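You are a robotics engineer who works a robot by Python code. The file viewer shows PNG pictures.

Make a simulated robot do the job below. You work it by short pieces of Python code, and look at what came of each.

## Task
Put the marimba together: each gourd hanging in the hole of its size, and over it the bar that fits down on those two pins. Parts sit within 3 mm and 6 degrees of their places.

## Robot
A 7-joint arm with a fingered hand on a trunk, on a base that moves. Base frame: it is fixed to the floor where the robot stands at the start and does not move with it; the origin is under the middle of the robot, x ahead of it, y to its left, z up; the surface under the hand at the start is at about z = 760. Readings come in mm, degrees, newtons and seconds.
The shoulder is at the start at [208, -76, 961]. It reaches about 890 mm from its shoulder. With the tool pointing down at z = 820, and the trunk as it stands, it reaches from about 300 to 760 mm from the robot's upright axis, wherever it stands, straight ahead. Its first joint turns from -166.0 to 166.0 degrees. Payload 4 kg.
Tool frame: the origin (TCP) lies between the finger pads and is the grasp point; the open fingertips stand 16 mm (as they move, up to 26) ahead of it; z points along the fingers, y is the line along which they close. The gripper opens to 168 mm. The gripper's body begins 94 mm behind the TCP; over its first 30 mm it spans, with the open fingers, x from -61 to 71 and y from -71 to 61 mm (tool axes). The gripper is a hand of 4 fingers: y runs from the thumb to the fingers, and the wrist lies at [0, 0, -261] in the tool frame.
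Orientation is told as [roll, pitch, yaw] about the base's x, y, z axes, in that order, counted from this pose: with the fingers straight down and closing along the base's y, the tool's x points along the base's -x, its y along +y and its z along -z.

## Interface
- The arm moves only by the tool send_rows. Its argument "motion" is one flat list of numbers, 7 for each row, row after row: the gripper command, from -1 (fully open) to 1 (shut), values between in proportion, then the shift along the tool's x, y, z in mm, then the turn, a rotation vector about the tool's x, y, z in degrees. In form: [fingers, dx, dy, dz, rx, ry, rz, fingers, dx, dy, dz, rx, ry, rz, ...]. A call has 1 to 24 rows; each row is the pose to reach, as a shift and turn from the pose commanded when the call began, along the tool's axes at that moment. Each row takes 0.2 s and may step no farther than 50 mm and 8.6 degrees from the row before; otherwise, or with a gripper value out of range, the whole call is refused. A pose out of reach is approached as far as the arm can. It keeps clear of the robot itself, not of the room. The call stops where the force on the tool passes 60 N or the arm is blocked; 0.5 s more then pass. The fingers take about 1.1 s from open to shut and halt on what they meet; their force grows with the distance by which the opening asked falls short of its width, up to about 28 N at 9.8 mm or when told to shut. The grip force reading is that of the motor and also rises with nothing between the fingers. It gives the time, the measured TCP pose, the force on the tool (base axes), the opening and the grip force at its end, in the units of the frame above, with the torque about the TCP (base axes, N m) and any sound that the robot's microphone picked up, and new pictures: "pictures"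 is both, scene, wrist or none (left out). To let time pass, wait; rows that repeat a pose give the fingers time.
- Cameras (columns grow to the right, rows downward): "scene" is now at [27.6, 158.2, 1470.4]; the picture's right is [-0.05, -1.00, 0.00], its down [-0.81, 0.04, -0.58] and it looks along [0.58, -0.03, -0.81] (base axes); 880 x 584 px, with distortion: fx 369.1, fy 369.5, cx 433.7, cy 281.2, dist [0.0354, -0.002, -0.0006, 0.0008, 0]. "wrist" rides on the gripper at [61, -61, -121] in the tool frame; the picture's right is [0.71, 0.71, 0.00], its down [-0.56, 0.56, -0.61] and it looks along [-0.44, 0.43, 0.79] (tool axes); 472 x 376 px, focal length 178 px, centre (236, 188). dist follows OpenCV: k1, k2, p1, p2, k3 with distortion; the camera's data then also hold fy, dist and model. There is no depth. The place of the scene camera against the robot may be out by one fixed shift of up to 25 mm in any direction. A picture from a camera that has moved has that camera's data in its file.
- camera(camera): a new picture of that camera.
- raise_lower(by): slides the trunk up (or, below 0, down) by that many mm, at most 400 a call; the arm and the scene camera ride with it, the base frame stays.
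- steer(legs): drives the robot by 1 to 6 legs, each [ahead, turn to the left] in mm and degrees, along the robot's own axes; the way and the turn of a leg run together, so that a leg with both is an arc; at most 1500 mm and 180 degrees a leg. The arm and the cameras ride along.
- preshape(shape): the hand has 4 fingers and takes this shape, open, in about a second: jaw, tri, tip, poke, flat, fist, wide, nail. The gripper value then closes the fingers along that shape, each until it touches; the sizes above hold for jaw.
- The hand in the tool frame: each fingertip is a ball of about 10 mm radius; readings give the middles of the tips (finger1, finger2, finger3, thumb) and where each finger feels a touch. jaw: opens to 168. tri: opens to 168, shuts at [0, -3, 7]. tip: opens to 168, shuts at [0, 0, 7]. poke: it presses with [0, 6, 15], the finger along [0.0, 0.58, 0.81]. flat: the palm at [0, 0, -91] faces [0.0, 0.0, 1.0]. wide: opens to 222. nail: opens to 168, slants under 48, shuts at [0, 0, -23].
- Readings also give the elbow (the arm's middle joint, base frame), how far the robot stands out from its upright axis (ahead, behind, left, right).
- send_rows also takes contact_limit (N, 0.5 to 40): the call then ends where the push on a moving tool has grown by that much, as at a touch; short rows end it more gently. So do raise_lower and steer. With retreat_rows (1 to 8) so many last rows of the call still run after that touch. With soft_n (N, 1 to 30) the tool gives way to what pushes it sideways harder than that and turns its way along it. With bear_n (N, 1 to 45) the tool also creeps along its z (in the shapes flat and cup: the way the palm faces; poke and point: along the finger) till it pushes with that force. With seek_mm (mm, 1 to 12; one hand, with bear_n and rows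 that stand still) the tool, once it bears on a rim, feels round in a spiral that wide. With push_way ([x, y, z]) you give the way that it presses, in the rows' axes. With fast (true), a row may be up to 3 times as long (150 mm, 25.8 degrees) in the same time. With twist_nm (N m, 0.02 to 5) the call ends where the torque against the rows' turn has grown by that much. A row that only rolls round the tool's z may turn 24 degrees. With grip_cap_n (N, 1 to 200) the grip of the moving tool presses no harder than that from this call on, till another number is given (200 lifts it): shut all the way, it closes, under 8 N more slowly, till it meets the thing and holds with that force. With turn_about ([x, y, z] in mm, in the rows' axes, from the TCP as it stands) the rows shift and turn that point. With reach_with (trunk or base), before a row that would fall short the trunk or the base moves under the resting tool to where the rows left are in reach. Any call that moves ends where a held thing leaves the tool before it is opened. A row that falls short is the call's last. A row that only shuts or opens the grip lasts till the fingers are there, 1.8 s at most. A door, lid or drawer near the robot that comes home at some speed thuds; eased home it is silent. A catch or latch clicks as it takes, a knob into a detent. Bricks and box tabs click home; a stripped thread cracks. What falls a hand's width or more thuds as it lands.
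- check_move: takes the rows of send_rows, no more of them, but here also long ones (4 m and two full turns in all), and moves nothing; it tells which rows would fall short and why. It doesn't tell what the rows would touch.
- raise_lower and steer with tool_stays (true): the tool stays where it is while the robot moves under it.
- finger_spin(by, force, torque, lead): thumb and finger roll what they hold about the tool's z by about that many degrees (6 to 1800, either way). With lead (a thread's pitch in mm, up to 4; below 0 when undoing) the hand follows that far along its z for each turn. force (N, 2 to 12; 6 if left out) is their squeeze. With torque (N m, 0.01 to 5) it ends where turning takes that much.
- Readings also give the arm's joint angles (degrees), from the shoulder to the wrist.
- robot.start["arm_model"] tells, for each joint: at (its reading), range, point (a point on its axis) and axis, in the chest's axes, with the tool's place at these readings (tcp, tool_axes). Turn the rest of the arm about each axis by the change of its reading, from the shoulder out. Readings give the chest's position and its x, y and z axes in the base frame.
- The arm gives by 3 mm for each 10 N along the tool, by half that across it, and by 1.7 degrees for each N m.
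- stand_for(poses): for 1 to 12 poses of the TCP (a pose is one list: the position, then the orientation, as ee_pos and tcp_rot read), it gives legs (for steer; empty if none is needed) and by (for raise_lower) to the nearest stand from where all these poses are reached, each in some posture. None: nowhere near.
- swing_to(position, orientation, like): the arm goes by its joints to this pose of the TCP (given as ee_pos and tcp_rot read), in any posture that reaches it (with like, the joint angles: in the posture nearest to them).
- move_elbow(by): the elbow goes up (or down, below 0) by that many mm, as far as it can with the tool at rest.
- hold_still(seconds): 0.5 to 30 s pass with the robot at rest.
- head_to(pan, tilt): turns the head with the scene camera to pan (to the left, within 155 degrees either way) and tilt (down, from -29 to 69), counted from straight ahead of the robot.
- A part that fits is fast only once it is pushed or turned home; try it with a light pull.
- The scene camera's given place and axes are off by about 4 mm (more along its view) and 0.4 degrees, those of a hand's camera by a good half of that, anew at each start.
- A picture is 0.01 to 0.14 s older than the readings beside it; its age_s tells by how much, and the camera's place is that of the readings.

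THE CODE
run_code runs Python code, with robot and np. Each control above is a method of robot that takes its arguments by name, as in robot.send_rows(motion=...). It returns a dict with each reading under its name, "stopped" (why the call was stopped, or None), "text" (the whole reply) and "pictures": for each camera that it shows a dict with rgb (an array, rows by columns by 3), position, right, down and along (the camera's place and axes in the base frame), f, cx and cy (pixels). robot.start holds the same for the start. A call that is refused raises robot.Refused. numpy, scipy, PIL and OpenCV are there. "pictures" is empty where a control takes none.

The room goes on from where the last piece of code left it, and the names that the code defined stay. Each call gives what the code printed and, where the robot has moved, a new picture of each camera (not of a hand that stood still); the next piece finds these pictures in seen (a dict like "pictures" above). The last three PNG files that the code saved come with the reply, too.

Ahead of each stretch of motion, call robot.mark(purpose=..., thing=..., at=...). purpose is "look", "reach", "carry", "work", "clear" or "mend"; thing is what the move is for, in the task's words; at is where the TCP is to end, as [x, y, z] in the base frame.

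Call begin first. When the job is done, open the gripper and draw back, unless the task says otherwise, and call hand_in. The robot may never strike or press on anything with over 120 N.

Request:
begin()

```text
The code runs in /workdir/runs/start0.
time_s: 0.0
ee_pos: [376.0, 119.1, 1158.8]
tcp_rot: [0.0, 0.0, 0.0]
wrist_force: [0.2, 0.9, 0.0]
ft_torque: [0.01, 0.0, 0.01]
width: 167.7
gripper_force: 0.1
shape: jaw
fingertips: [[92.6, 0.0, 7.3], [-0.5, 93.7, 6.7], [-93.6, -0.1, 6.8], [-0.4, -92.7, 6.6]]
joint angles: [27.1, -76.3, -9.6, 83.5, -0.2, 106.0, -40.6]
elbow: [201.6, -84.7, 1308.1]
trunk travel left (down, up): [-525.0, 65.0]
robot x, y, heading: [0.9, 0.1, 0.3]
stands out: [481.0, 255.0, 267.0, 267.0]
chest position: [-0.4, -0.9, 1040.8]
chest axes: [[1.0, 0.0, 0.0], [0.0, 1.0, 0.0], [0.0, 0.0, 1.0]]
head pan, tilt: [-3.1, 54.6]
at 0 s; pictures: scene, wrist
```

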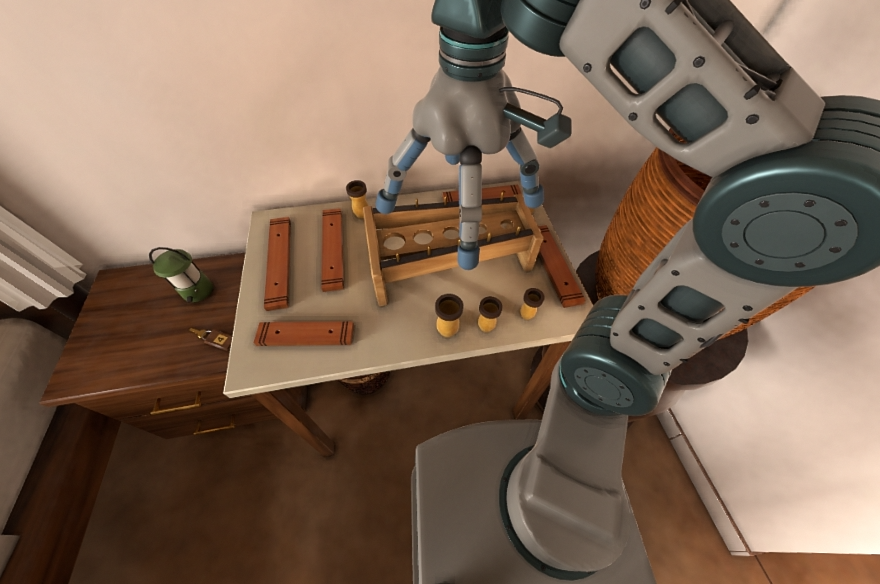

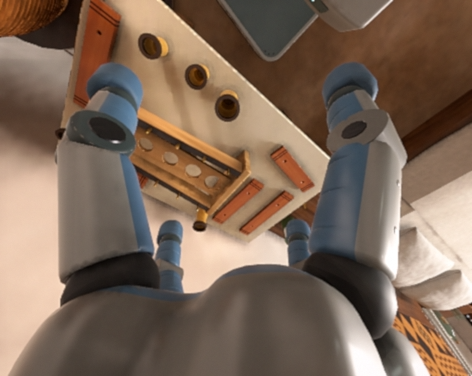

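```python
import numpy as np, cv2, json
from PIL import Image
s=robot.start
print(s.keys())
print(s['text'])
for k,v in s['pictures'].items():
    print(k,{a:(b if a!='rgb' else b.shape) for a,b in v.items()})
print(s['arm_model'])
def crop(img,x0,y0,x1,y1,sc,name):
    im=cv2.resize(np.ascontiguousarray(img[y0:y1,x0:x1]),None,fx=sc,fy=sc,interpolation=cv2.INTER_CUBIC)
    Image.fromarray(im).save(name)
crop(s['pictures']['scene']['rgb'],220,160,620,410,4,'a.png')
crop(s['pictures']['wrist']['rgb'],40,0,340,260,4,'b.png')
```

```text
dict_keys(['stopped', 'text', 'time_s', 'ee_pos', 'tcp_rot', 'wrist_force', 'ft_torque', 'width', 'gripper_force', 'shape', 'fingertips', 'joint angles', 'elbow', 'trunk travel left (down, up)', 'robot x, y, heading', 'stands out', 'chest position', 'chest axes', 'head pan, tilt', 'pictures', 'arm_model'])
time_s: 0.0
ee_pos: [376.0, 119.1, 1158.8]
tcp_rot: [0.0, 0.0, 0.0]
wrist_force: [0.2, 0.9, 0.0]
ft_torque: [0.01, 0.0, 0.01]
width: 167.7
gripper_force: 0.1
shape: jaw
fingertips: [[92.6, 0.0, 7.3], [-0.5, 93.7, 6.7], [-93.6, -0.1, 6.8], [-0.4, -92.7, 6.6]]
joint angles: [27.1, -76.3, -9.6, 83.5, -0.2, 106.0, -40.6]
elbow: [201.6, -84.7, 1308.1]
trunk travel left (down, up): [-525.0, 65.0]
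robot x, y, heading: [0.9, 0.1, 0.3]
stands out: [481.0, 255.0, 267.0, 267.0]
chest position: [-0.4, -0.9, 1040.8]
chest axes: [[1.0, 0.0, 0.0], [0.0, 1.0, 0.0], [0.0, 0.0, 1.0]]
head pan, tilt: [-3.1, 54.6]
scene {'position': array([  27.6,  158.2, 1470.4]), 'right': array([-0.0547, -0.9985,  0.    ]), 'down': array([-0.8135,  0.0445, -0.5799]), 'along': array([ 0.579 , -0.0317, -0.8147]), 'f': 369.1, 'cx': 433.7, 'cy': 281.2, 'fy': 369.5, 'dist': array([ 0.0354, -0.002 , -0.0006,  0.0008,  0.    ]), 'model': 'radial', 'age_s': 0.029, 'rgb': (584, 880, 3)}
wrist {'position': array([ 314.9,   57.8, 1279.8]), 'right': array([-7.078e-01,  7.064e-01, -2.000e-04]), 'down': array([0.5576, 0.5589, 0.6137]), 'along': array([ 0.4337,  0.4343, -0.7895]), 'f': 178.3, 'cx': 236.0, 'cy': 188.0, 'age_s': 0.028, 'rgb': (376, 472, 3)}
{'at': [27.13, -76.33, -9.56, 83.51, -0.2, 106.05, -40.61], 'range': [[-164.0, 164.0], [-135.0, 135.0], [-84.0, 118.0], [2.0, 147.0], [-84.0, 84.0], [-115.0, 115.0], [-172.0, 172.0]], 'point': [[60.0, 0.0, -159.7], [207.7, -75.7, -79.7], [207.7, -75.7, 0.1], [202.4, -81.9, 264.7], [328.8, 64.4, 357.7], [375.6, 119.1, 378.4], [375.7, 119.0, 308.4]], 'axis': [[0.0, 0.0, -1.0], [0.0, 0.0, -1.0], [-0.7569, 0.6535, 0.0], [-0.7569, 0.6535, 0.0], [0.1807, 0.2093, -0.961], [-0.7591, 0.6509, -0.001], [0.0008, -0.0005, -1.0]], 'slides': [False, False, False, False, False, False, False], 'tcp': [375.8, 118.9, 117.6], 'tool_axes': [[-1.0, 0.0, -0.0008], [0.0, 1.0, -0.0005], [0.0008, -0.0005, -1.0]]}
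at 0 s; pictures: a.png, b.png
```

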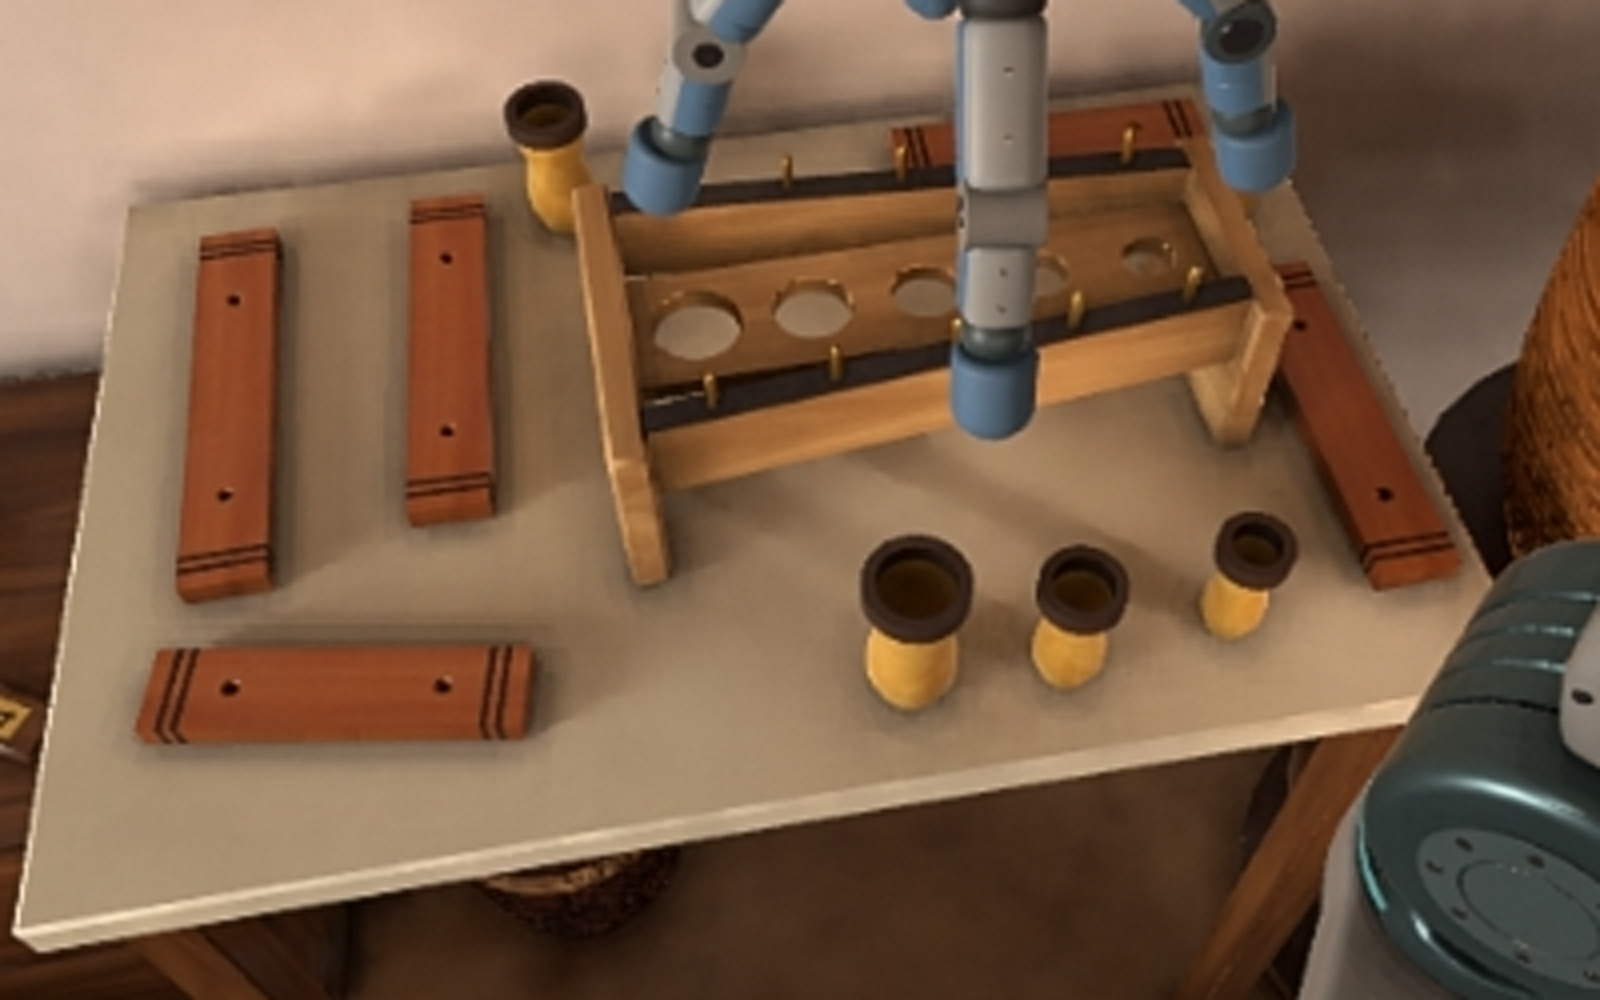

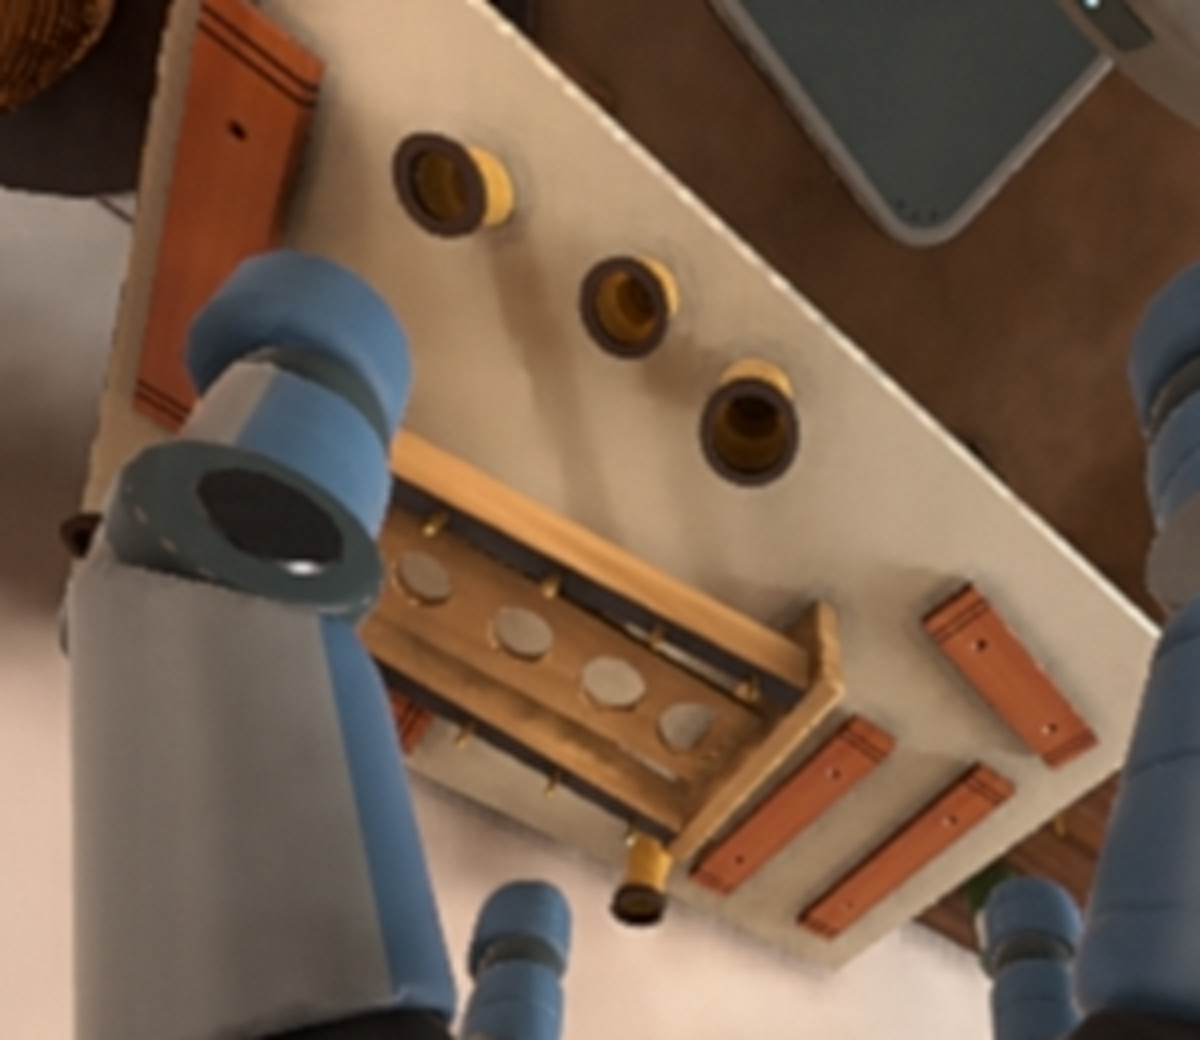

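```python
from scipy.spatial.transform import Rotation as Rot
from scipy.optimize import least_squares
def Kd(c):
    K=np.array([[c['f'],0,c['cx']],[0,c.get('fy',c['f']),c['cy']],[0,0,1.]])
    return K,np.array(c.get('dist',np.zeros(5)),float)
def CR(c):
    M=np.array([c['right'],c['down'],c['along']],float)
    u,_,vt=np.linalg.svd(M); return u@vt
def proj(c,P):
    P=np.atleast_2d(np.array(P,float)); K,d=Kd(c)
    q=(P-c['position'])@CR(c).T
    x=q[:,0]/q[:,2]; y=q[:,1]/q[:,2]; r2=x*x+y*y
    k=1+d[0]*r2+d[1]*r2*r2+d[4]*r2**3
    xd=x*k+2*d[2]*x*y+d[3]*(r2+2*x*x); yd=y*k+d[2]*(r2+2*y*y)+2*d[3]*x*y
    return np.c_[K[0,0]*xd+K[0,2],K[1,1]*yd+K[1,2]]
def ray(c,uv):
    K,d=Kd(c)
    p=cv2.undistortPoints(np.array(uv,float).reshape(-1,1,2),K,d).reshape(-1,2)
    v=np.c_[p,np.ones(len(p))]@CR(c)
    return v/np.linalg.norm(v,axis=1,keepdims=True)
def onz(c,uv,z):
    v=ray(c,uv); t=(z-c['position'][2])/v[:,2]
    return c['position']+v*t[:,None]
def tri(obs):
    A=np.zeros((3,3));b=np.zeros(3)
    for c,uv in obs:
        v=ray(c,uv)[0]; M=np.eye(3)-np.outer(v,v); A+=M; b+=M@c['position']
    P=np.linalg.solve(A,b)
    return P,[np.round(proj(c,P)[0]-uv,1) for c,uv in obs]
R0=np.diag([-1.,1,-1])
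def Rtool(rpy): return Rot.from_euler('xyz',rpy,degrees=True).as_matrix()@R0
def avg(cam,n=6):
    ims=[]
    for i in range(n):
        p=robot.camera(camera=cam)['pictures'][cam]; ims.append(p['rgb'].astype(float))
    p=dict(p); p['rgb']=np.clip(np.mean(ims,0)+.5,0,255).astype(np.uint8); return p
S0=avg('scene'); W0=avg('wrist')
np.set_printoptions(suppress=True,precision=1,linewidth=150)
A=lambda x,y:((x+.5)/4-.5+220,(y+.5)/4-.5+160)
B=lambda x,y:((x+.5)/4-.5+40,(y+.5)/4-.5)
pairs={'g1':(A(916,581),B(749,431)),'g2':(A(1082,583),B(625,306)),'g3':(A(1256,545),B(438,185)),'g4':(A(545,108),B(638,905)),
'barFront_l':(A(230,688),B(1048,729)),'barFront_r':(A(443,685),B(980,644)),'barL_near':(A(224,495),B(950,820)),'barL2_near':(A(447,431),B(833,773)),'barL2_far':(A(446,258),B(739,859)),'barR_near':(A(1385,494),B(236,130)),
'h2':(A(813,308),B(612,685)),'tablecorner':(A(130,207),B(832,968))}
for k,(a,b) in pairs.items(): print(k,*tri([(S0,a),(W0,b)]))
T=np.array(s['ee_pos'])+np.array(s['fingertips'])@Rtool(s['tcp_rot']).T
print(T,proj(S0,T),proj(W0,T))
im=cv2.resize(S0['rgb'],None,fx=4,fy=4,interpolation=cv2.INTER_CUBIC)
for p in proj(S0,T): cv2.circle(im,tuple(int(x) for x in (p+.5)*4),5,(255,0,0),-1)
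Image.fromarray(im[400:1300,1300:2400]).save('a.png')
im=cv2.resize(W0['rgb'],None,fx=3,fy=3,interpolation=cv2.INTER_CUBIC)
for p in proj(W0,T): cv2.circle(im,tuple(int(x) for x in (p+.5)*3),5,(255,0,0),-1)
Image.fromarray(im).save('b.png')
```

```text
g1 [396.9 111.4 872.8] [array([-1. , -0.5]), array([-0.3, -1. ])]
g2 [402.4  28.8 853.9] [array([-0.9, -0.2]), array([-0.5, -0.9])]
g3 [430.7 -67.1 835.9] [array([-0.7, -0. ]), array([-0.6, -0.8])]
g4 [744.3 308.1 872.9] [array([-0.2, -0.5]), array([ 0.1, -0.4])]
barFront_l [405.6 462.5 789.4] [array([-1.1, -1.3]), array([ 0.1, -1. ])]
barFront_r [398.1 352.6 793.6] [array([-1.1, -1.1]), array([-0., -1.])]
barL_near [527.  487.6 791.3] [array([-0.8, -1.2]), array([ 0.1, -0.9])]
barL2_near [565.2 368.1 792.3] [array([-0.8, -1.2]), array([ 0.1, -0.9])]
barL2_far [700.6 381.3 795.9] [array([-0.5, -1.2]), array([ 0.2, -0.8])]
barR_near [ 505.  -174.2  767.2] [array([-0.2,  0. ]), array([-0.3, -0.2])]
h2 [574.6 154.4 875. ] [array([-1.2, -1.5]), array([-0. , -1.5])]
tablecorner [780.3 601.9 770.9] [array([-0.2, -0.5]), array([ 0.1, -0.3])]
[[ 283.4  119.1 1151.5]
 [ 376.5  212.8 1152.1]
 [ 469.6  119.  1152. ]
 [ 376.4   26.4 1152.2]] [[456.3 258.7]
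 [374.5 203.2]
 [444.5 154.2]
 [523.4 197.4]] [[338.4  91.2]
 [296.3 227. ]
 [175.3 226.5]
 [133.1  91.5]]
at 0 s; pictures: a.png, b.png
```

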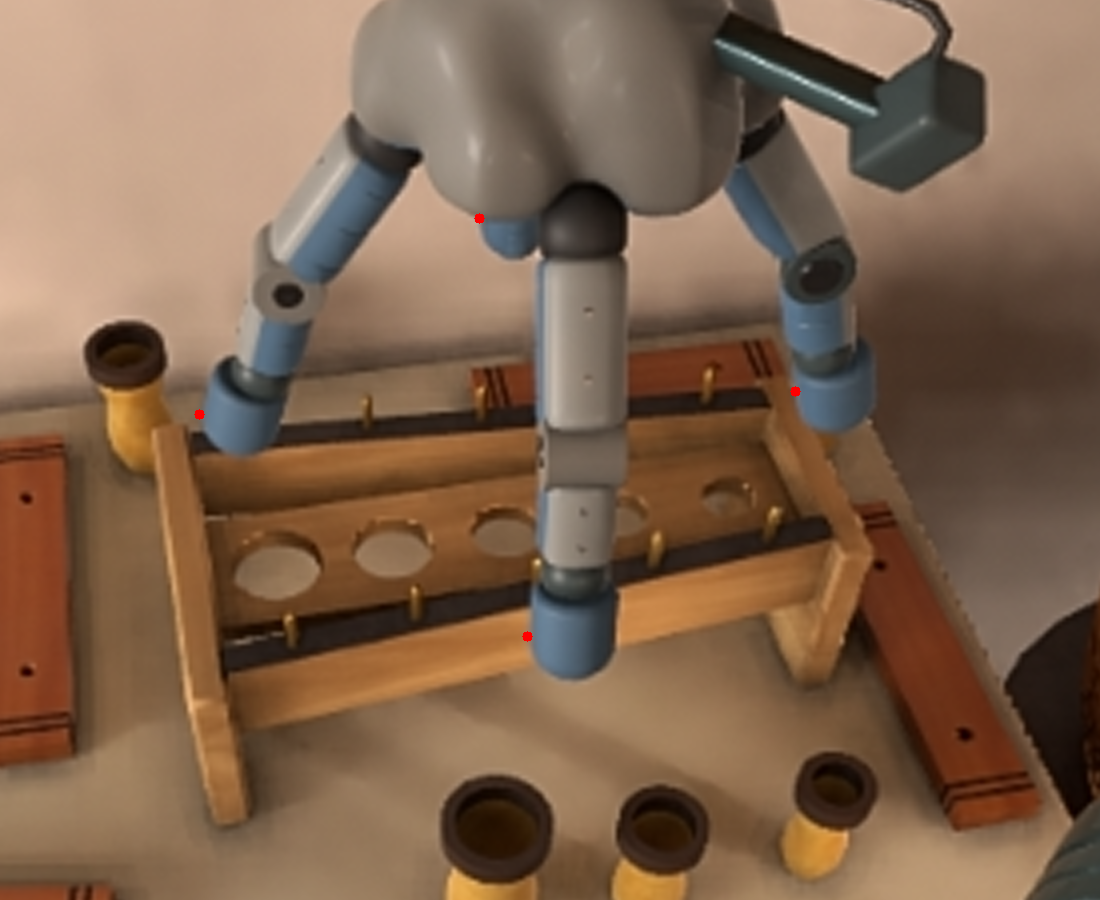

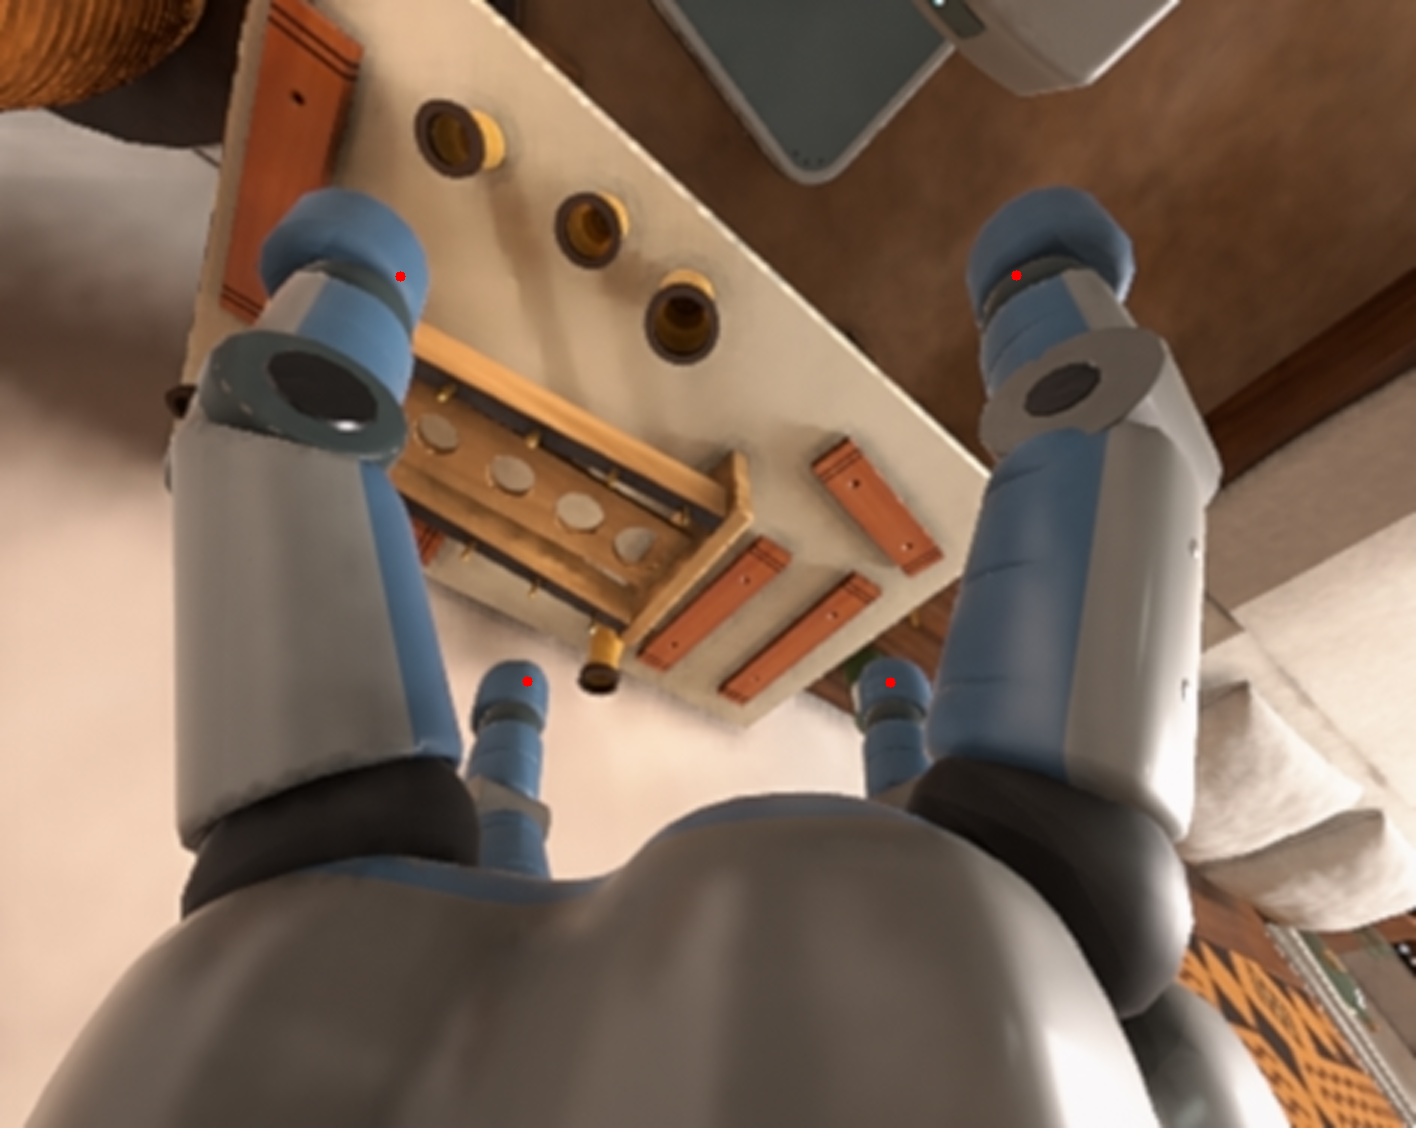

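```python
def view(c,x0,y0,x1,y1,sc,name,pts=None,grid=10,gain=1.0):
    img=c['rgb']; 
    im=cv2.resize(np.ascontiguousarray(img[y0:y1,x0:x1]),None,fx=sc,fy=sc,interpolation=cv2.INTER_CUBIC)
    if gain!=1: im=(255*(im/255.)**(1/gain)).astype(np.uint8)
    if grid:
        for x in range((x0//grid+1)*grid,x1,grid):
            X=int((x-x0+.5)*sc); cv2.line(im,(X,0),(X,8),(0,255,255),1); cv2.putText(im,str(x),(X-12,20),0,.4,(0,255,255),1)
        for y in range((y0//grid+1)*grid,y1,grid):
            Y=int((y-y0+.5)*sc); cv2.line(im,(0,Y),(8,Y),(0,255,255),1); cv2.putText(im,str(y),(10,Y+4),0,.4,(0,255,255),1)
    if pts is not None:
        for p in np.atleast_2d(pts):
            if np.all(np.abs(p)<3000): cv2.circle(im,(int((p[0]-x0+.5)*sc),int((p[1]-y0+.5)*sc)),2,(0,255,0),-1)
    if name: Image.fromarray(im).save(name)
    return im
def shifted(c,d,rv=(0,0,0)):
    c=dict(c); c['position']=c['position']+np.array(d); R=Rot.from_rotvec(rv,degrees=True).as_matrix()
    for k in('right','down','along'): c[k]=R@c[k]
    return c
tipobs=np.array([(575,638),(244,416),(510,228),(835,392)],float); tipobs=(tipobs+[1300,400])/4-.5
def res(x):
    c=shifted(S0,x[:3],x[3:6]); r=[(proj(c,T)-tipobs).ravel()/1.5]
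    for k,(a,b) in pairs.items():
        P,_=tri([(c,a),(W0,b)]); r+= [(proj(c,P)[0]-a)/.7,(proj(W0,P)[0]-b)/.7]
    r+=[x[:3]/15,x[3:6]/.4]
    return np.concatenate(r)
f=least_squares(res,np.zeros(6)); print(np.round(f.x,2))
Sc=shifted(S0,f.x[:3],f.x[3:])
for k,(a,b) in pairs.items(): print(k,*tri([(Sc,a),(W0,b)]))
view(S0,340,170,560,320,7,'a.png')
view(W0,110,90,270,240,8,'b.png')
```

```text
[-7.7 19.2  8.1 -0.6 -0.1 -0.5]
g1 [401.2 116.1 860.5] [array([0.6, 0.3]), array([0.2, 0.7])]
g2 [405.4  31.  844.6] [array([0.6, 0.2]), array([0.3, 0.7])]
g3 [432.3 -66.3 830.9] [array([0.3, 0. ]), array([0.3, 0.4])]
g4 [764.1 319.4 857.2] [array([0.1, 0.4]), array([-0.1,  0.3])]
barFront_l [410.4 477.6 774.8] [array([-0.2, -0.2]), array([ 0. , -0.2])]
barFront_r [402.9 365.  778.1] [array([0., 0.]), array([-0.,  0.])]
barL_near [535.5 502.8 776.9] [array([-0.2, -0.3]), array([ 0. , -0.2])]
barL2_near [575.7 380.4 776.7] [array([-0.2, -0.3]), array([ 0. , -0.2])]
barL2_far [715.2 393.2 780.9] [array([-0.2, -0.4]), array([ 0.1, -0.2])]
barR_near [ 505.7 -174.4  765.2] [array([ 0.1, -0. ]), array([0.1, 0.1])]
h2 [587.  160.2 860. ] [array([-0.3, -0.4]), array([-0. , -0.4])]
tablecorner [793.2 616.2 759.2] [array([0. , 0.1]), array([-0. ,  0.1])]
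at 0 s; pictures: a.png, b.png
```

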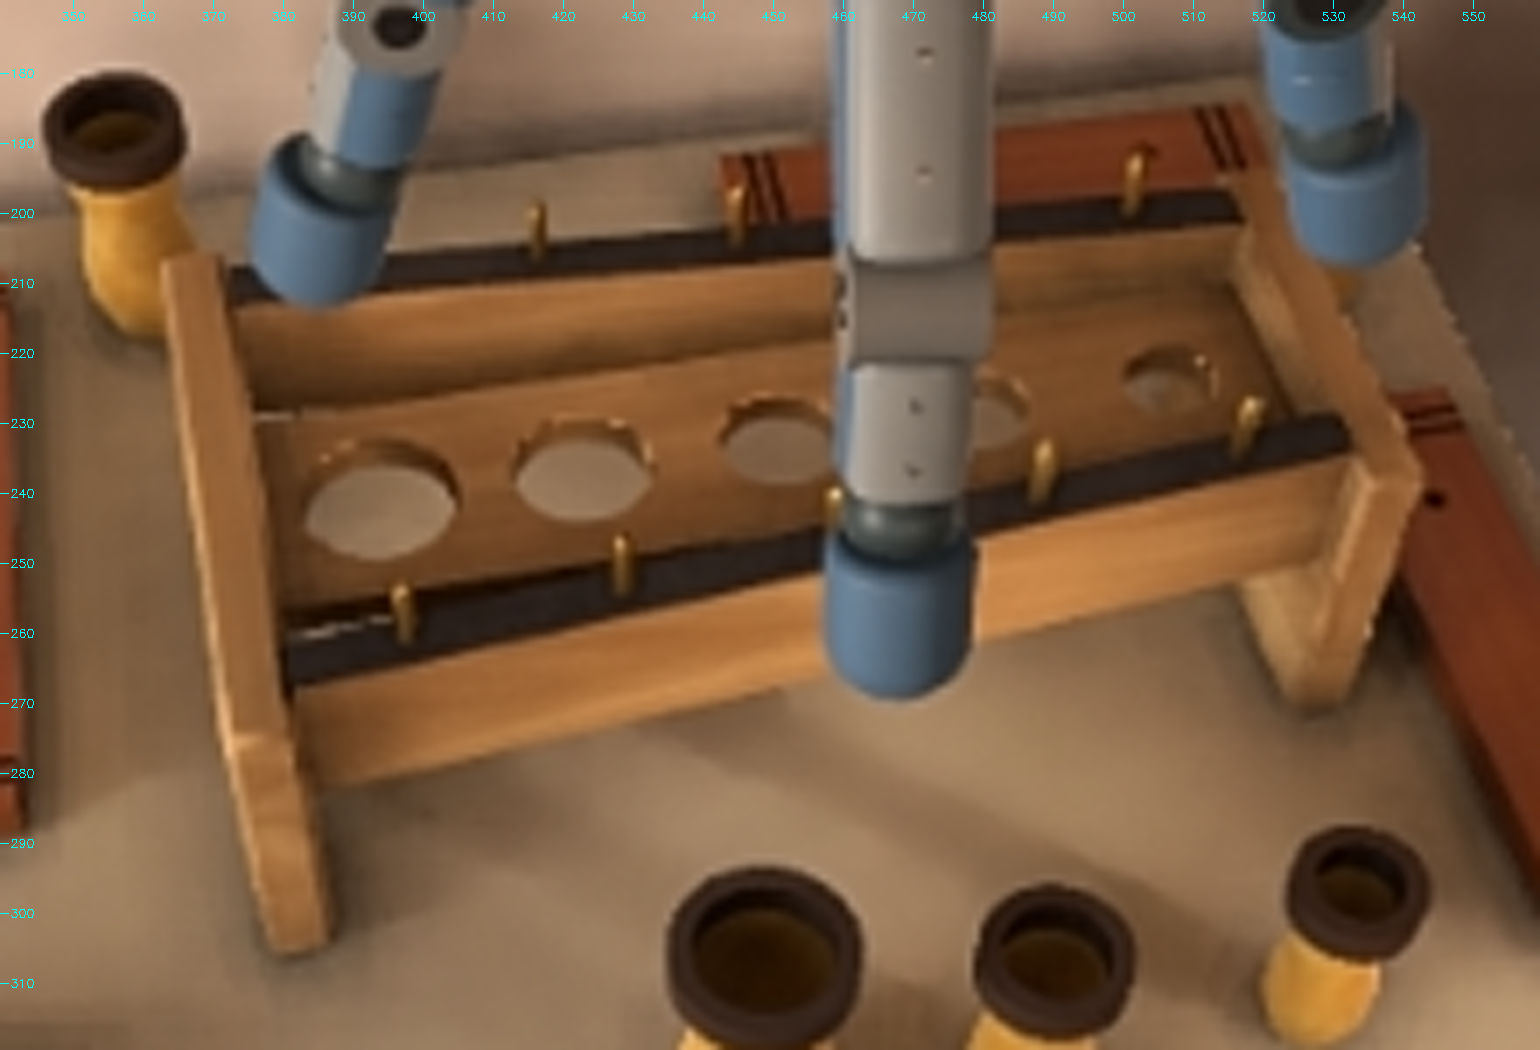

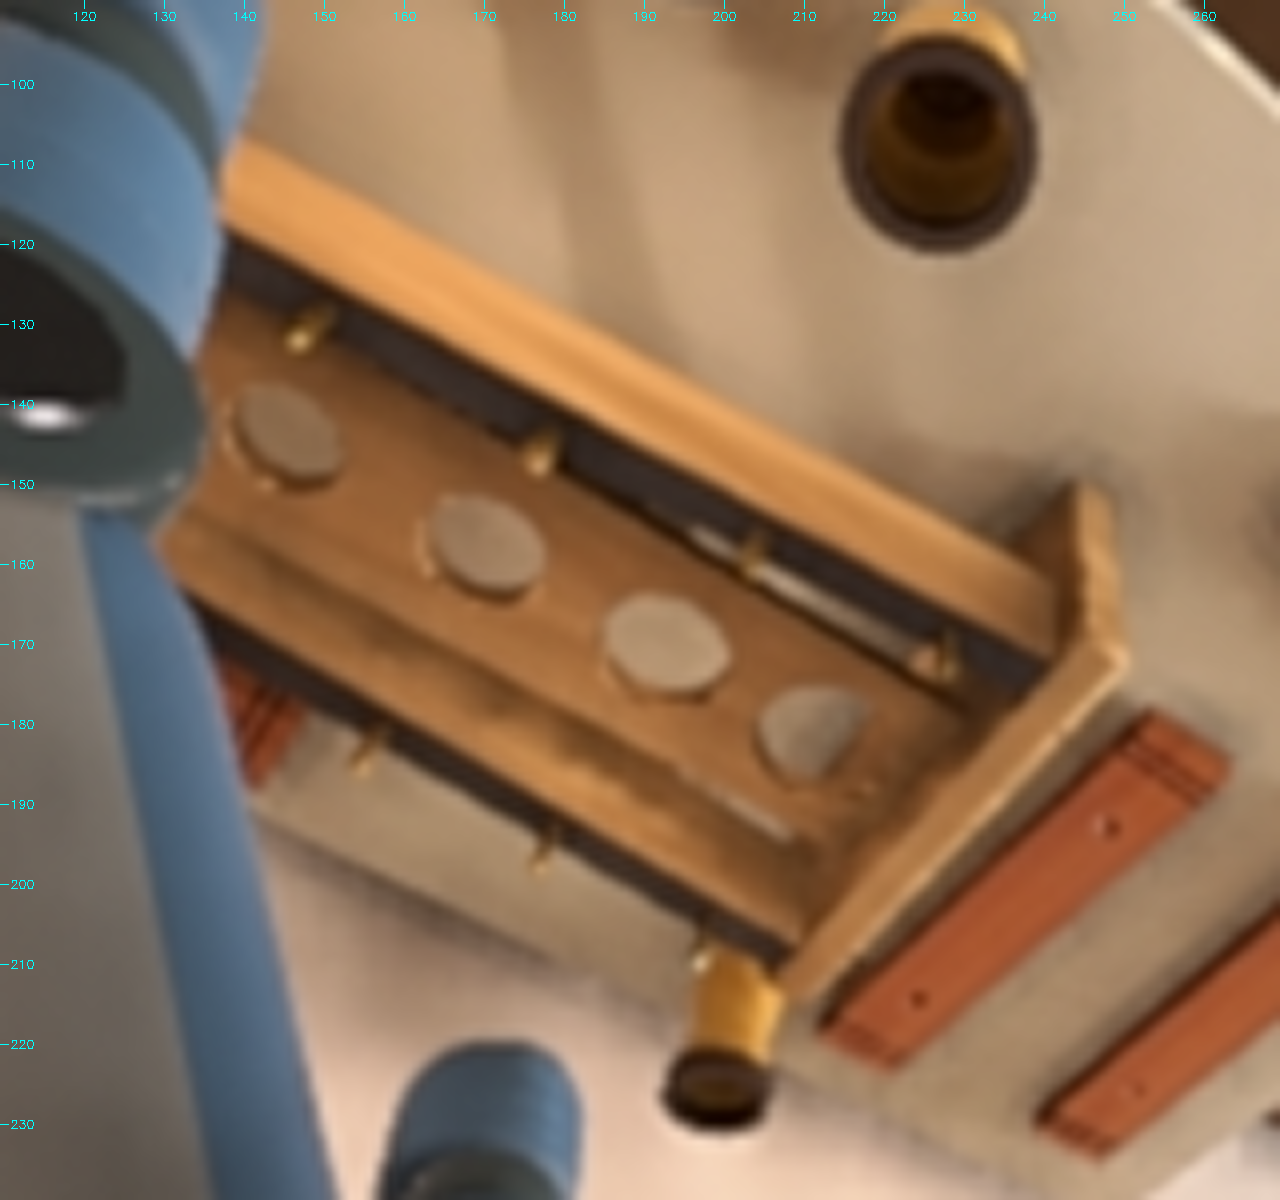

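```python
A7=lambda x,y:((x+.5)/7-.5+340,(y+.5)/7-.5+170)
B8=lambda x,y:((x+.5)/8-.5+110,(y+.5)/8-.5+90)
pp={'n1top':(A7(401,592),B8(928,662)),'n2top':(A7(622,542),B8(747,570)),'n3top':(A7(836,497),B8(538,460)),'n4top':(A7(1045,449),B8(299,338)),
'f2top':(A7(537,208),B8(540,862)),'f3top':(A7(738,193),B8(362,762)),
'n2bot':(A7(624,587),B8(760,540)),'n4bot':(A7(1040,497),B8(326,315)),'f2bot':(A7(538,252),B8(552,832)),
'endtop_near':(A7(228,738),B8(1128,655)),'endbot_near':(A7(277,952),B8(1100,482)),'endtop_far':(A7(162,262),B8(800,993)),
'h2':(A7(582,470),B8(663,650)),'h3':(A7(780,441),B8(480,550)),'h4':(A7(975,410),B8(284,438))}
for k,(a,b) in pp.items(): print(k,*tri([(Sc,a),(W0,b)]))
print('holes',onz(Sc,[A7(381,498),A7(582,470),A7(780,441),A7(975,410),A7(1170,377)],848))
print('hole diam',[np.linalg.norm(np.diff(onz(Sc,[A7(*a),A7(*b)],848),axis=0)) for a,b in [((302,505),(461,492)),((510,475),(654,465)),((1121,380),(1219,375))]])
for nm,a,b,z in [('g1',(667,945),(864,945),860),('g2',(974,950),(1136,950),845),('g3',(1286,885),(1431,885),831),('g4',(44,120),(186,120),857)]:
    print(nm,np.linalg.norm(np.diff(onz(Sc,[A7(*a),A7(*b)],z),axis=0)))
for nm,a,b in [('front',(230,688),(443,685)),('L1',(224,495),(233,300)),('L2',(447,431),(446,258)),('R',(1385,494),(1299,325))]:
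    P=onz(Sc,[A(*a),A(*b)],776); print(nm,P,np.linalg.norm(P[0]-P[1]))
print('back bar',onz(Sc,[A7(720,157),A7(1243,105),A7(1148,151)],776))
print('front bar corners',onz(Sc,[A(157,648),A(532,645),A(535,728),A(137,732)],776))
print('table',onz(Sc,[A(130,207),A(15,930),A(1420,695),A(1205,85),A(1490,575)],760))
print('g5',onz(W0,[B(85,533)],820), onz(Sc,[A7(1335,290)],765))
```

```text
n1top [511.1 216.1 891.6] [array([0., 0.]), array([-0.,  0.])]
n2top [520.8 151.1 899.7] [array([-0.3, -0.3]), array([-0. , -0.3])]
n3top [535.1  86.3 899.5] [array([-0.3, -0.3]), array([-0.1, -0.4])]
n4top [552.1  20.4 897.9] [array([-0.3, -0.2]), array([-0.1, -0.3])]
f2top [657.2 170.7 907. ] [array([-0.1, -0.2]), array([ 0. , -0.2])]
f3top [662.5 105.3 905.8] [array([-0.2, -0.3]), array([ 0. , -0.3])]
n2bot [518.4 151.  882.6] [array([-0.5, -0.5]), array([-0. , -0.6])]
n4bot [554.4  19.4 874.2] [array([-0.7, -0.4]), array([-0.3, -0.8])]
f2bot [659.3 171.2 887.1] [array([-0.3, -0.6]), array([ 0.1, -0.5])]
endtop_near [468.6 266.4 879.8] [array([0.2, 0.3]), array([-0. ,  0.3])]
endbot_near [470.5 263.9 757.2] [array([1. , 0.9]), array([0.1, 1. ])]
endtop_far [674.9 296.3 872.2] [array([0., 0.]), array([-0.,  0.])]
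h2 [589.  160.4 857.4] [array([-0.3, -0.4]), array([-0. , -0.4])]
h3 [605.3  94.5 849.8] [array([-0.4, -0.4]), array([-0.1, -0.5])]
h4 [615.2  28.2 849.8] [array([-0.3, -0.3]), array([-0.1, -0.4])]
holes [[587.6 225.3 848. ]
 [596.4 159.5 848. ]
 [605.7  93.5 848. ]
 [616.1  27.1 848. ]
 [627.5 -40.7 848. ]]
hole diam [np.float64(51.56285910971519), np.float64(47.39069683502001), np.float64(33.43124874840702)]
g1 55.516030276254405
g2 46.6980157189123
g3 43.353217254785314
g4 50.69290596540775
front [[409.1 476.6 776. ]
 [404.1 365.6 776. ]] 111.1483900186949
L1 [[535.3 502.6 776. ]
 [688.2 524.4 776. ]] 154.44900728585935
L2 [[575.3 380.  776. ]
 [718.7 394.2 776. ]] 144.16283208814846
R [[ 498.3 -168.9  776. ]
 [ 630.8 -150.   776. ]] 133.80415004237724
back bar [[ 828.3   94.1  776. ]
 [ 847.8 -122.5  776. ]
 [ 822.3  -78.9  776. ]]
front bar corners [[435.7 519.5 776. ]
 [425.6 320.3 776. ]
 [375.9 315.5 776. ]
 [386.3 519.1 776. ]]
table [[ 792.8  616.   760. ]
 [ 291.6  561.5  760. ]
 [ 376.4 -159.2  760. ]
 [ 882.3 -143.5  760. ]
 [ 449.8 -221.   760. ]]
g5 [[ 764.1 -145.2  820. ]] [[ 750.5 -142.3  765. ]]
at 0 s; pictures: none, as the robot has not moved
```

```python
print('base corner',tri([(Sc,(417,447)),(W0,(271,60))]))
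print('legs',onz(Sc,[(328,455),(520,417),(365,393)],0))
poses=[[401,116,850,0,0,53],[405,31,835,0,0,53],[432,-66,825,0,0,53],[764,319,845,0,0,53],[760,-145,815,0,0,53],[812,-15,765,0,0,50],[612,513,765,0,0,53],[406,421,765,0,0,45],[565,-160,765,0,0,53],[647,387,765,0,0,53],[588,225,900,0,0,53],[812,-15,930,0,0,53]]
try:
    r=robot.stand_for(poses=poses); print(r['text'])
except Exception as e: print(e)
for p in poses:
    print(p, robot.stand_for(poses=[p])['text'])
view(S0,380,280,800,584,3,'a.png',gain=1.4,grid=20)
```

```text
base corner (array([241.3, 190.2, 386.7]), [array([2.8, 1.1]), array([0.6, 2.3])])
legs [[ 318.5  530.     0. ]
 [ 408.4 -198.7    0. ]
 [ 538.   406.7    0. ]]
legs: [[0.0, 33.7], [270.4, 0.0], [0.0, -33.7]]
by: -200.0
[401, 116, 850, 0, 0, 53] legs: []
by: 0.0
[405, 31, 835, 0, 0, 53] legs: []
by: 0.0
[432, -66, 825, 0, 0, 53] legs: []
by: 0.0
[764, 319, 845, 0, 0, 53] legs: [[0.0, 45.0], [212.1, 0.0], [0.0, -45.0]]
by: 0.0
[760, -145, 815, 0, 0, 53] legs: [[75.0, 0.0]]
by: 0.0
[812, -15, 765, 0, 0, 50] legs: [[0.0, 45.0], [212.1, 0.0], [0.0, -45.0]]
by: 0.0
[612, 513, 765, 0, 0, 53] legs: [[0.0, 71.6], [237.2, 0.0], [0.0, -71.6]]
by: 0.0
[406, 421, 765, 0, 0, 45] legs: [[0.0, -90.0], [-75.0, 0.0], [0.0, 90.0]]
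by: 0.0
[565, -160, 765, 0, 0, 53] legs: []
by: 0.0
[647, 387, 765, 0, 0, 53] legs: [[0.0, 63.4], [167.7, 0.0], [0.0, -63.4]]
by: 0.0
[588, 225, 900, 0, 0, 53] legs: [[75.0, 0.0]]
by: 0.0
[812, -15, 930, 0, 0, 53] legs: [[0.0, 26.6], [167.7, 0.0], [0.0, -11.6]]
by: 0.0
at 0 s; pictures: scene, wrist, a.png
```

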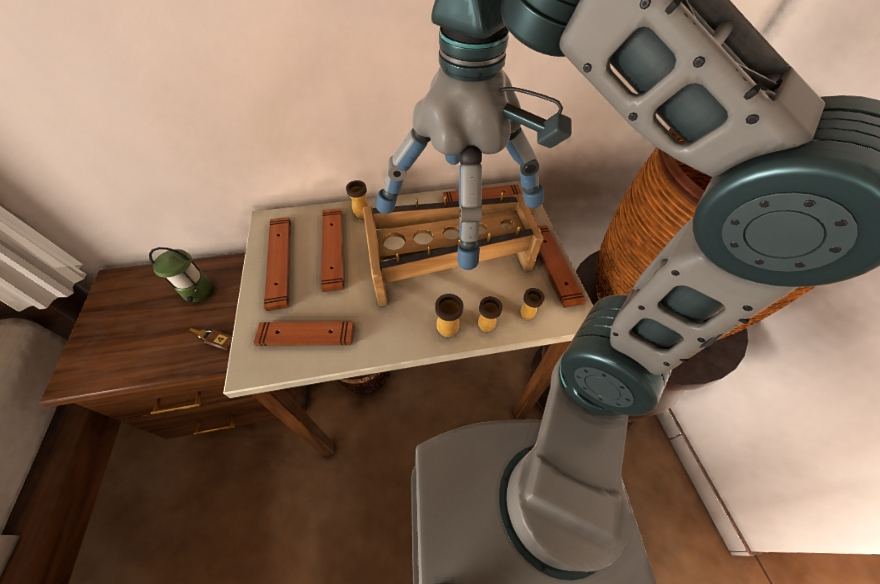

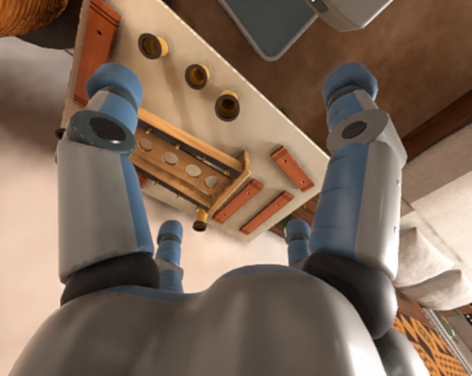

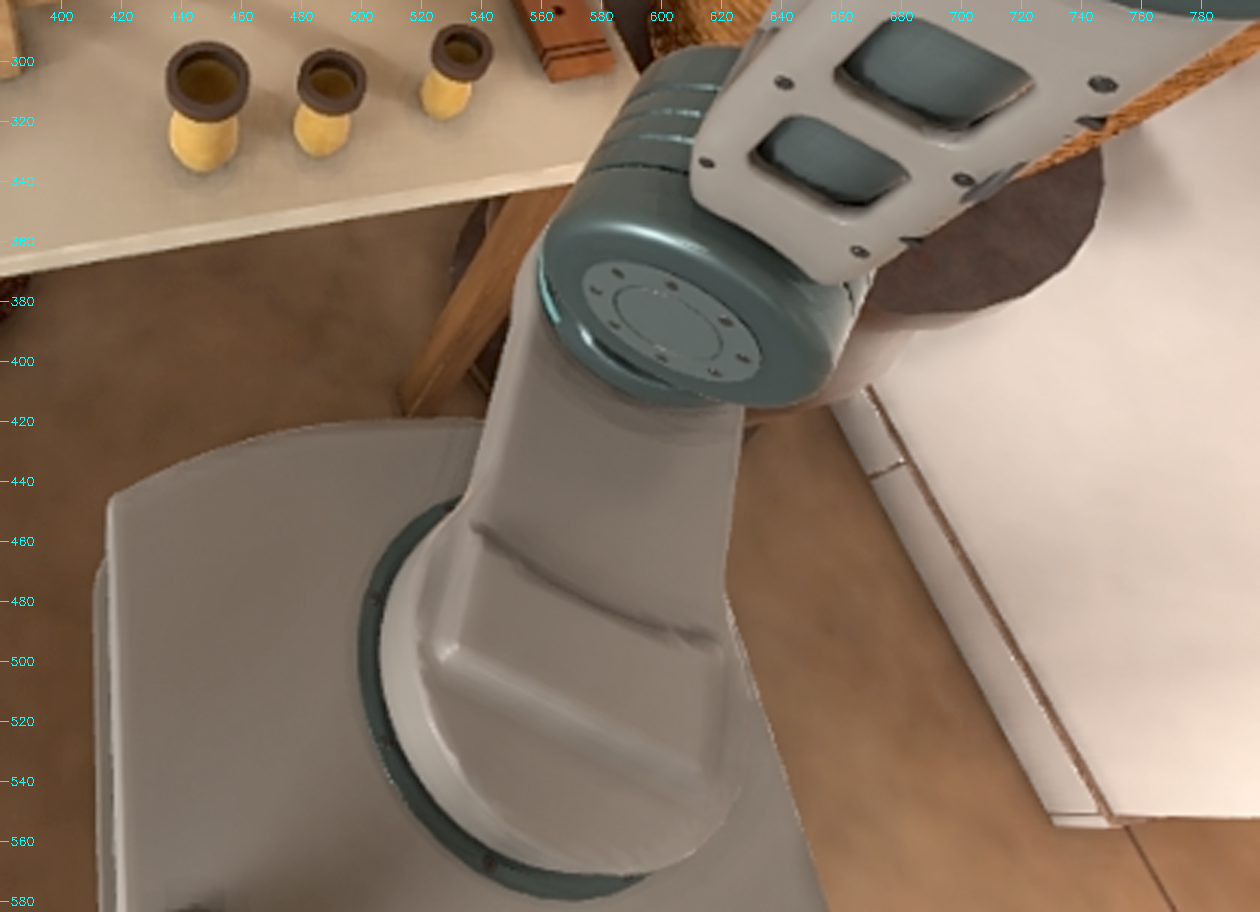

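```python
cur=dict(s); grip=-1.0
VIEWS=[]
def keep(name,n=5):
    w=avg('wrist',n); sc=avg('scene',n)
    v=dict(name=name,w=w,s=sc,p=np.array(cur['ee_pos'],float),rpy=np.array(cur['tcp_rot'],float),tips=np.array(cur['fingertips']))
    VIEWS.append(v); return v
keep('start')
def g_of(w): return float(np.clip(1-w/84.,-1,1))
def show(r):
    print({k:r.get(k) for k in ('stopped','time_s','ee_pos','tcp_rot','wrist_force','ft_torque','width','gripper_force')})
    for l in r['text'].split('\n'):
        if l.split(':')[0] not in ('time_s','ee_pos','tcp_rot','wrist_force','ft_torque','width','gripper_force','shape','chest axes','head pan, tilt','stands out','chest position'): print('  ',l)
def plan(wps,rpy=None,g=None,rad=40,vmax=42,acc=14,rot_span=(0,1),g_span=(0,1),n=None):
    p0=np.array(cur['ee_pos'],float); Ra=Rtool(cur['tcp_rot'])
    P=[p0]+[np.array(w,float) for w in wps]
    pts=[P[0]]
    for i in range(1,len(P)-1):
        a,b,c=P[i-1],P[i],P[i+1]; ri=rad[i-1] if np.ndim(rad) else rad
        la,lc=np.linalg.norm(a-b),np.linalg.norm(c-b)
        s0=b+(a-b)/la*min(ri,la*(1 if i==1 else .5)); s1=b+(c-b)/lc*min(ri,lc*(1 if i==len(P)-2 else .5))
        for t in np.linspace(0,1,15): pts.append((1-t)**2*s0+2*t*(1-t)*b+t*t*s1)
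    pts.append(P[-1]); pts=np.array(pts)
    L=np.r_[0,np.cumsum(np.linalg.norm(np.diff(pts,axis=0),axis=1)+1e-9)]
    Rb=Ra if rpy is None else Rtool(rpy)
    rv=Rot.from_matrix(Ra.T@Rb).as_rotvec(degrees=True)
    g1=grip if g is None else g
    for N in ([n] if n else range(1,25)):
        w=np.array([min(vmax,acc*(i+1),acc*(N-i)) for i in range(N)],float)
        if not n and w.sum()<L[-1] and N<24: continue
        u=np.cumsum(w)/w.sum()
        ur=np.clip((u-rot_span[0])/(rot_span[1]-rot_span[0]),0,1)
        if n or np.max(np.diff(np.r_[0,ur]))*np.linalg.norm(rv)<8.4: break
    ug=np.clip((u-g_span[0])/(g_span[1]-g_span[0]),0,1)
    rows=[]
    for a,b,c in zip(u,ur,ug):
        p=np.array([np.interp(a*L[-1],L,pts[:,k]) for k in range(3)])
        rows.append([grip+(g1-grip)*c,*(Ra.T@(p-p0)),*(rv*b)])
    return np.array(rows)
def run(rows,**kw):
    global cur,grip
    r=robot.send_rows(motion=[float(x) for x in np.array(rows).ravel()],**kw); cur=r; grip=float(rows[-1][0]); show(r); return r
def chk(rows): print(robot.check_move(motion=[float(x) for x in np.array(rows).ravel()])['text'])
rows=plan([[398,117,1000]],rpy=[0,0,-37],g=g_of(100)); print(rows); chk(rows)
robot.mark(purpose='reach',thing='biggest gourd',at=[401,116,850])
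run(rows); v=keep('g1_hi')
view(v['w'],0,0,472,376,3,'a.png',grid=20)
```

```text
[[ -0.9  -1.5  -0.1  10.6   0.    0.    2.5]
 [ -0.8  -4.4  -0.4  31.8   0.    0.    7.4]
 [ -0.7  -8.8  -0.8  63.5   0.    0.   14.8]
 [ -0.5 -13.2  -1.3  95.3   0.    0.   22.2]
 [ -0.4 -17.6  -1.7 127.    0.    0.   29.6]
 [ -0.2 -20.5  -2.  148.2   0.    0.   34.5]
 [ -0.2 -22.   -2.1 158.8   0.    0.   37. ]]
every row is in reach
fingertips at the last pose, as now bent (base frame): [[324.0, 173.0, 993.0], [454.0, 191.0, 993.0], [472.0, 61.0, 993.0], [342.0, 43.0, 993.0]]
{'stopped': None, 'time_s': 1.9, 'ee_pos': [397.2, 116.0, 999.4], 'tcp_rot': [-0.1, 0.1, -37.2], 'wrist_force': [0.2, 0.0, 1.2], 'ft_torque': [-0.01, 0.0, 0.0], 'width': 89.3, 'gripper_force': 0.0}
   fingertips: [[52.4, 0.8, 6.6], [0.4, 52.9, 7.1], [-53.5, 0.3, 6.9], [0.2, -56.2, 6.6]]
   joint angles: [32.4, -78.5, -7.7, 113.9, -0.2, 74.0, -6.5]
   elbow: [201.1, -90.2, 1305.6]
   joints allow a turn about the tool's z of: [180.0, -160.0]
   trunk travel left (down, up): [-525.0, 65.0]
   robot x, y, heading: [0.9, 0.1, 0.3]
at 2 s; pictures: scene, wrist, a.png
```

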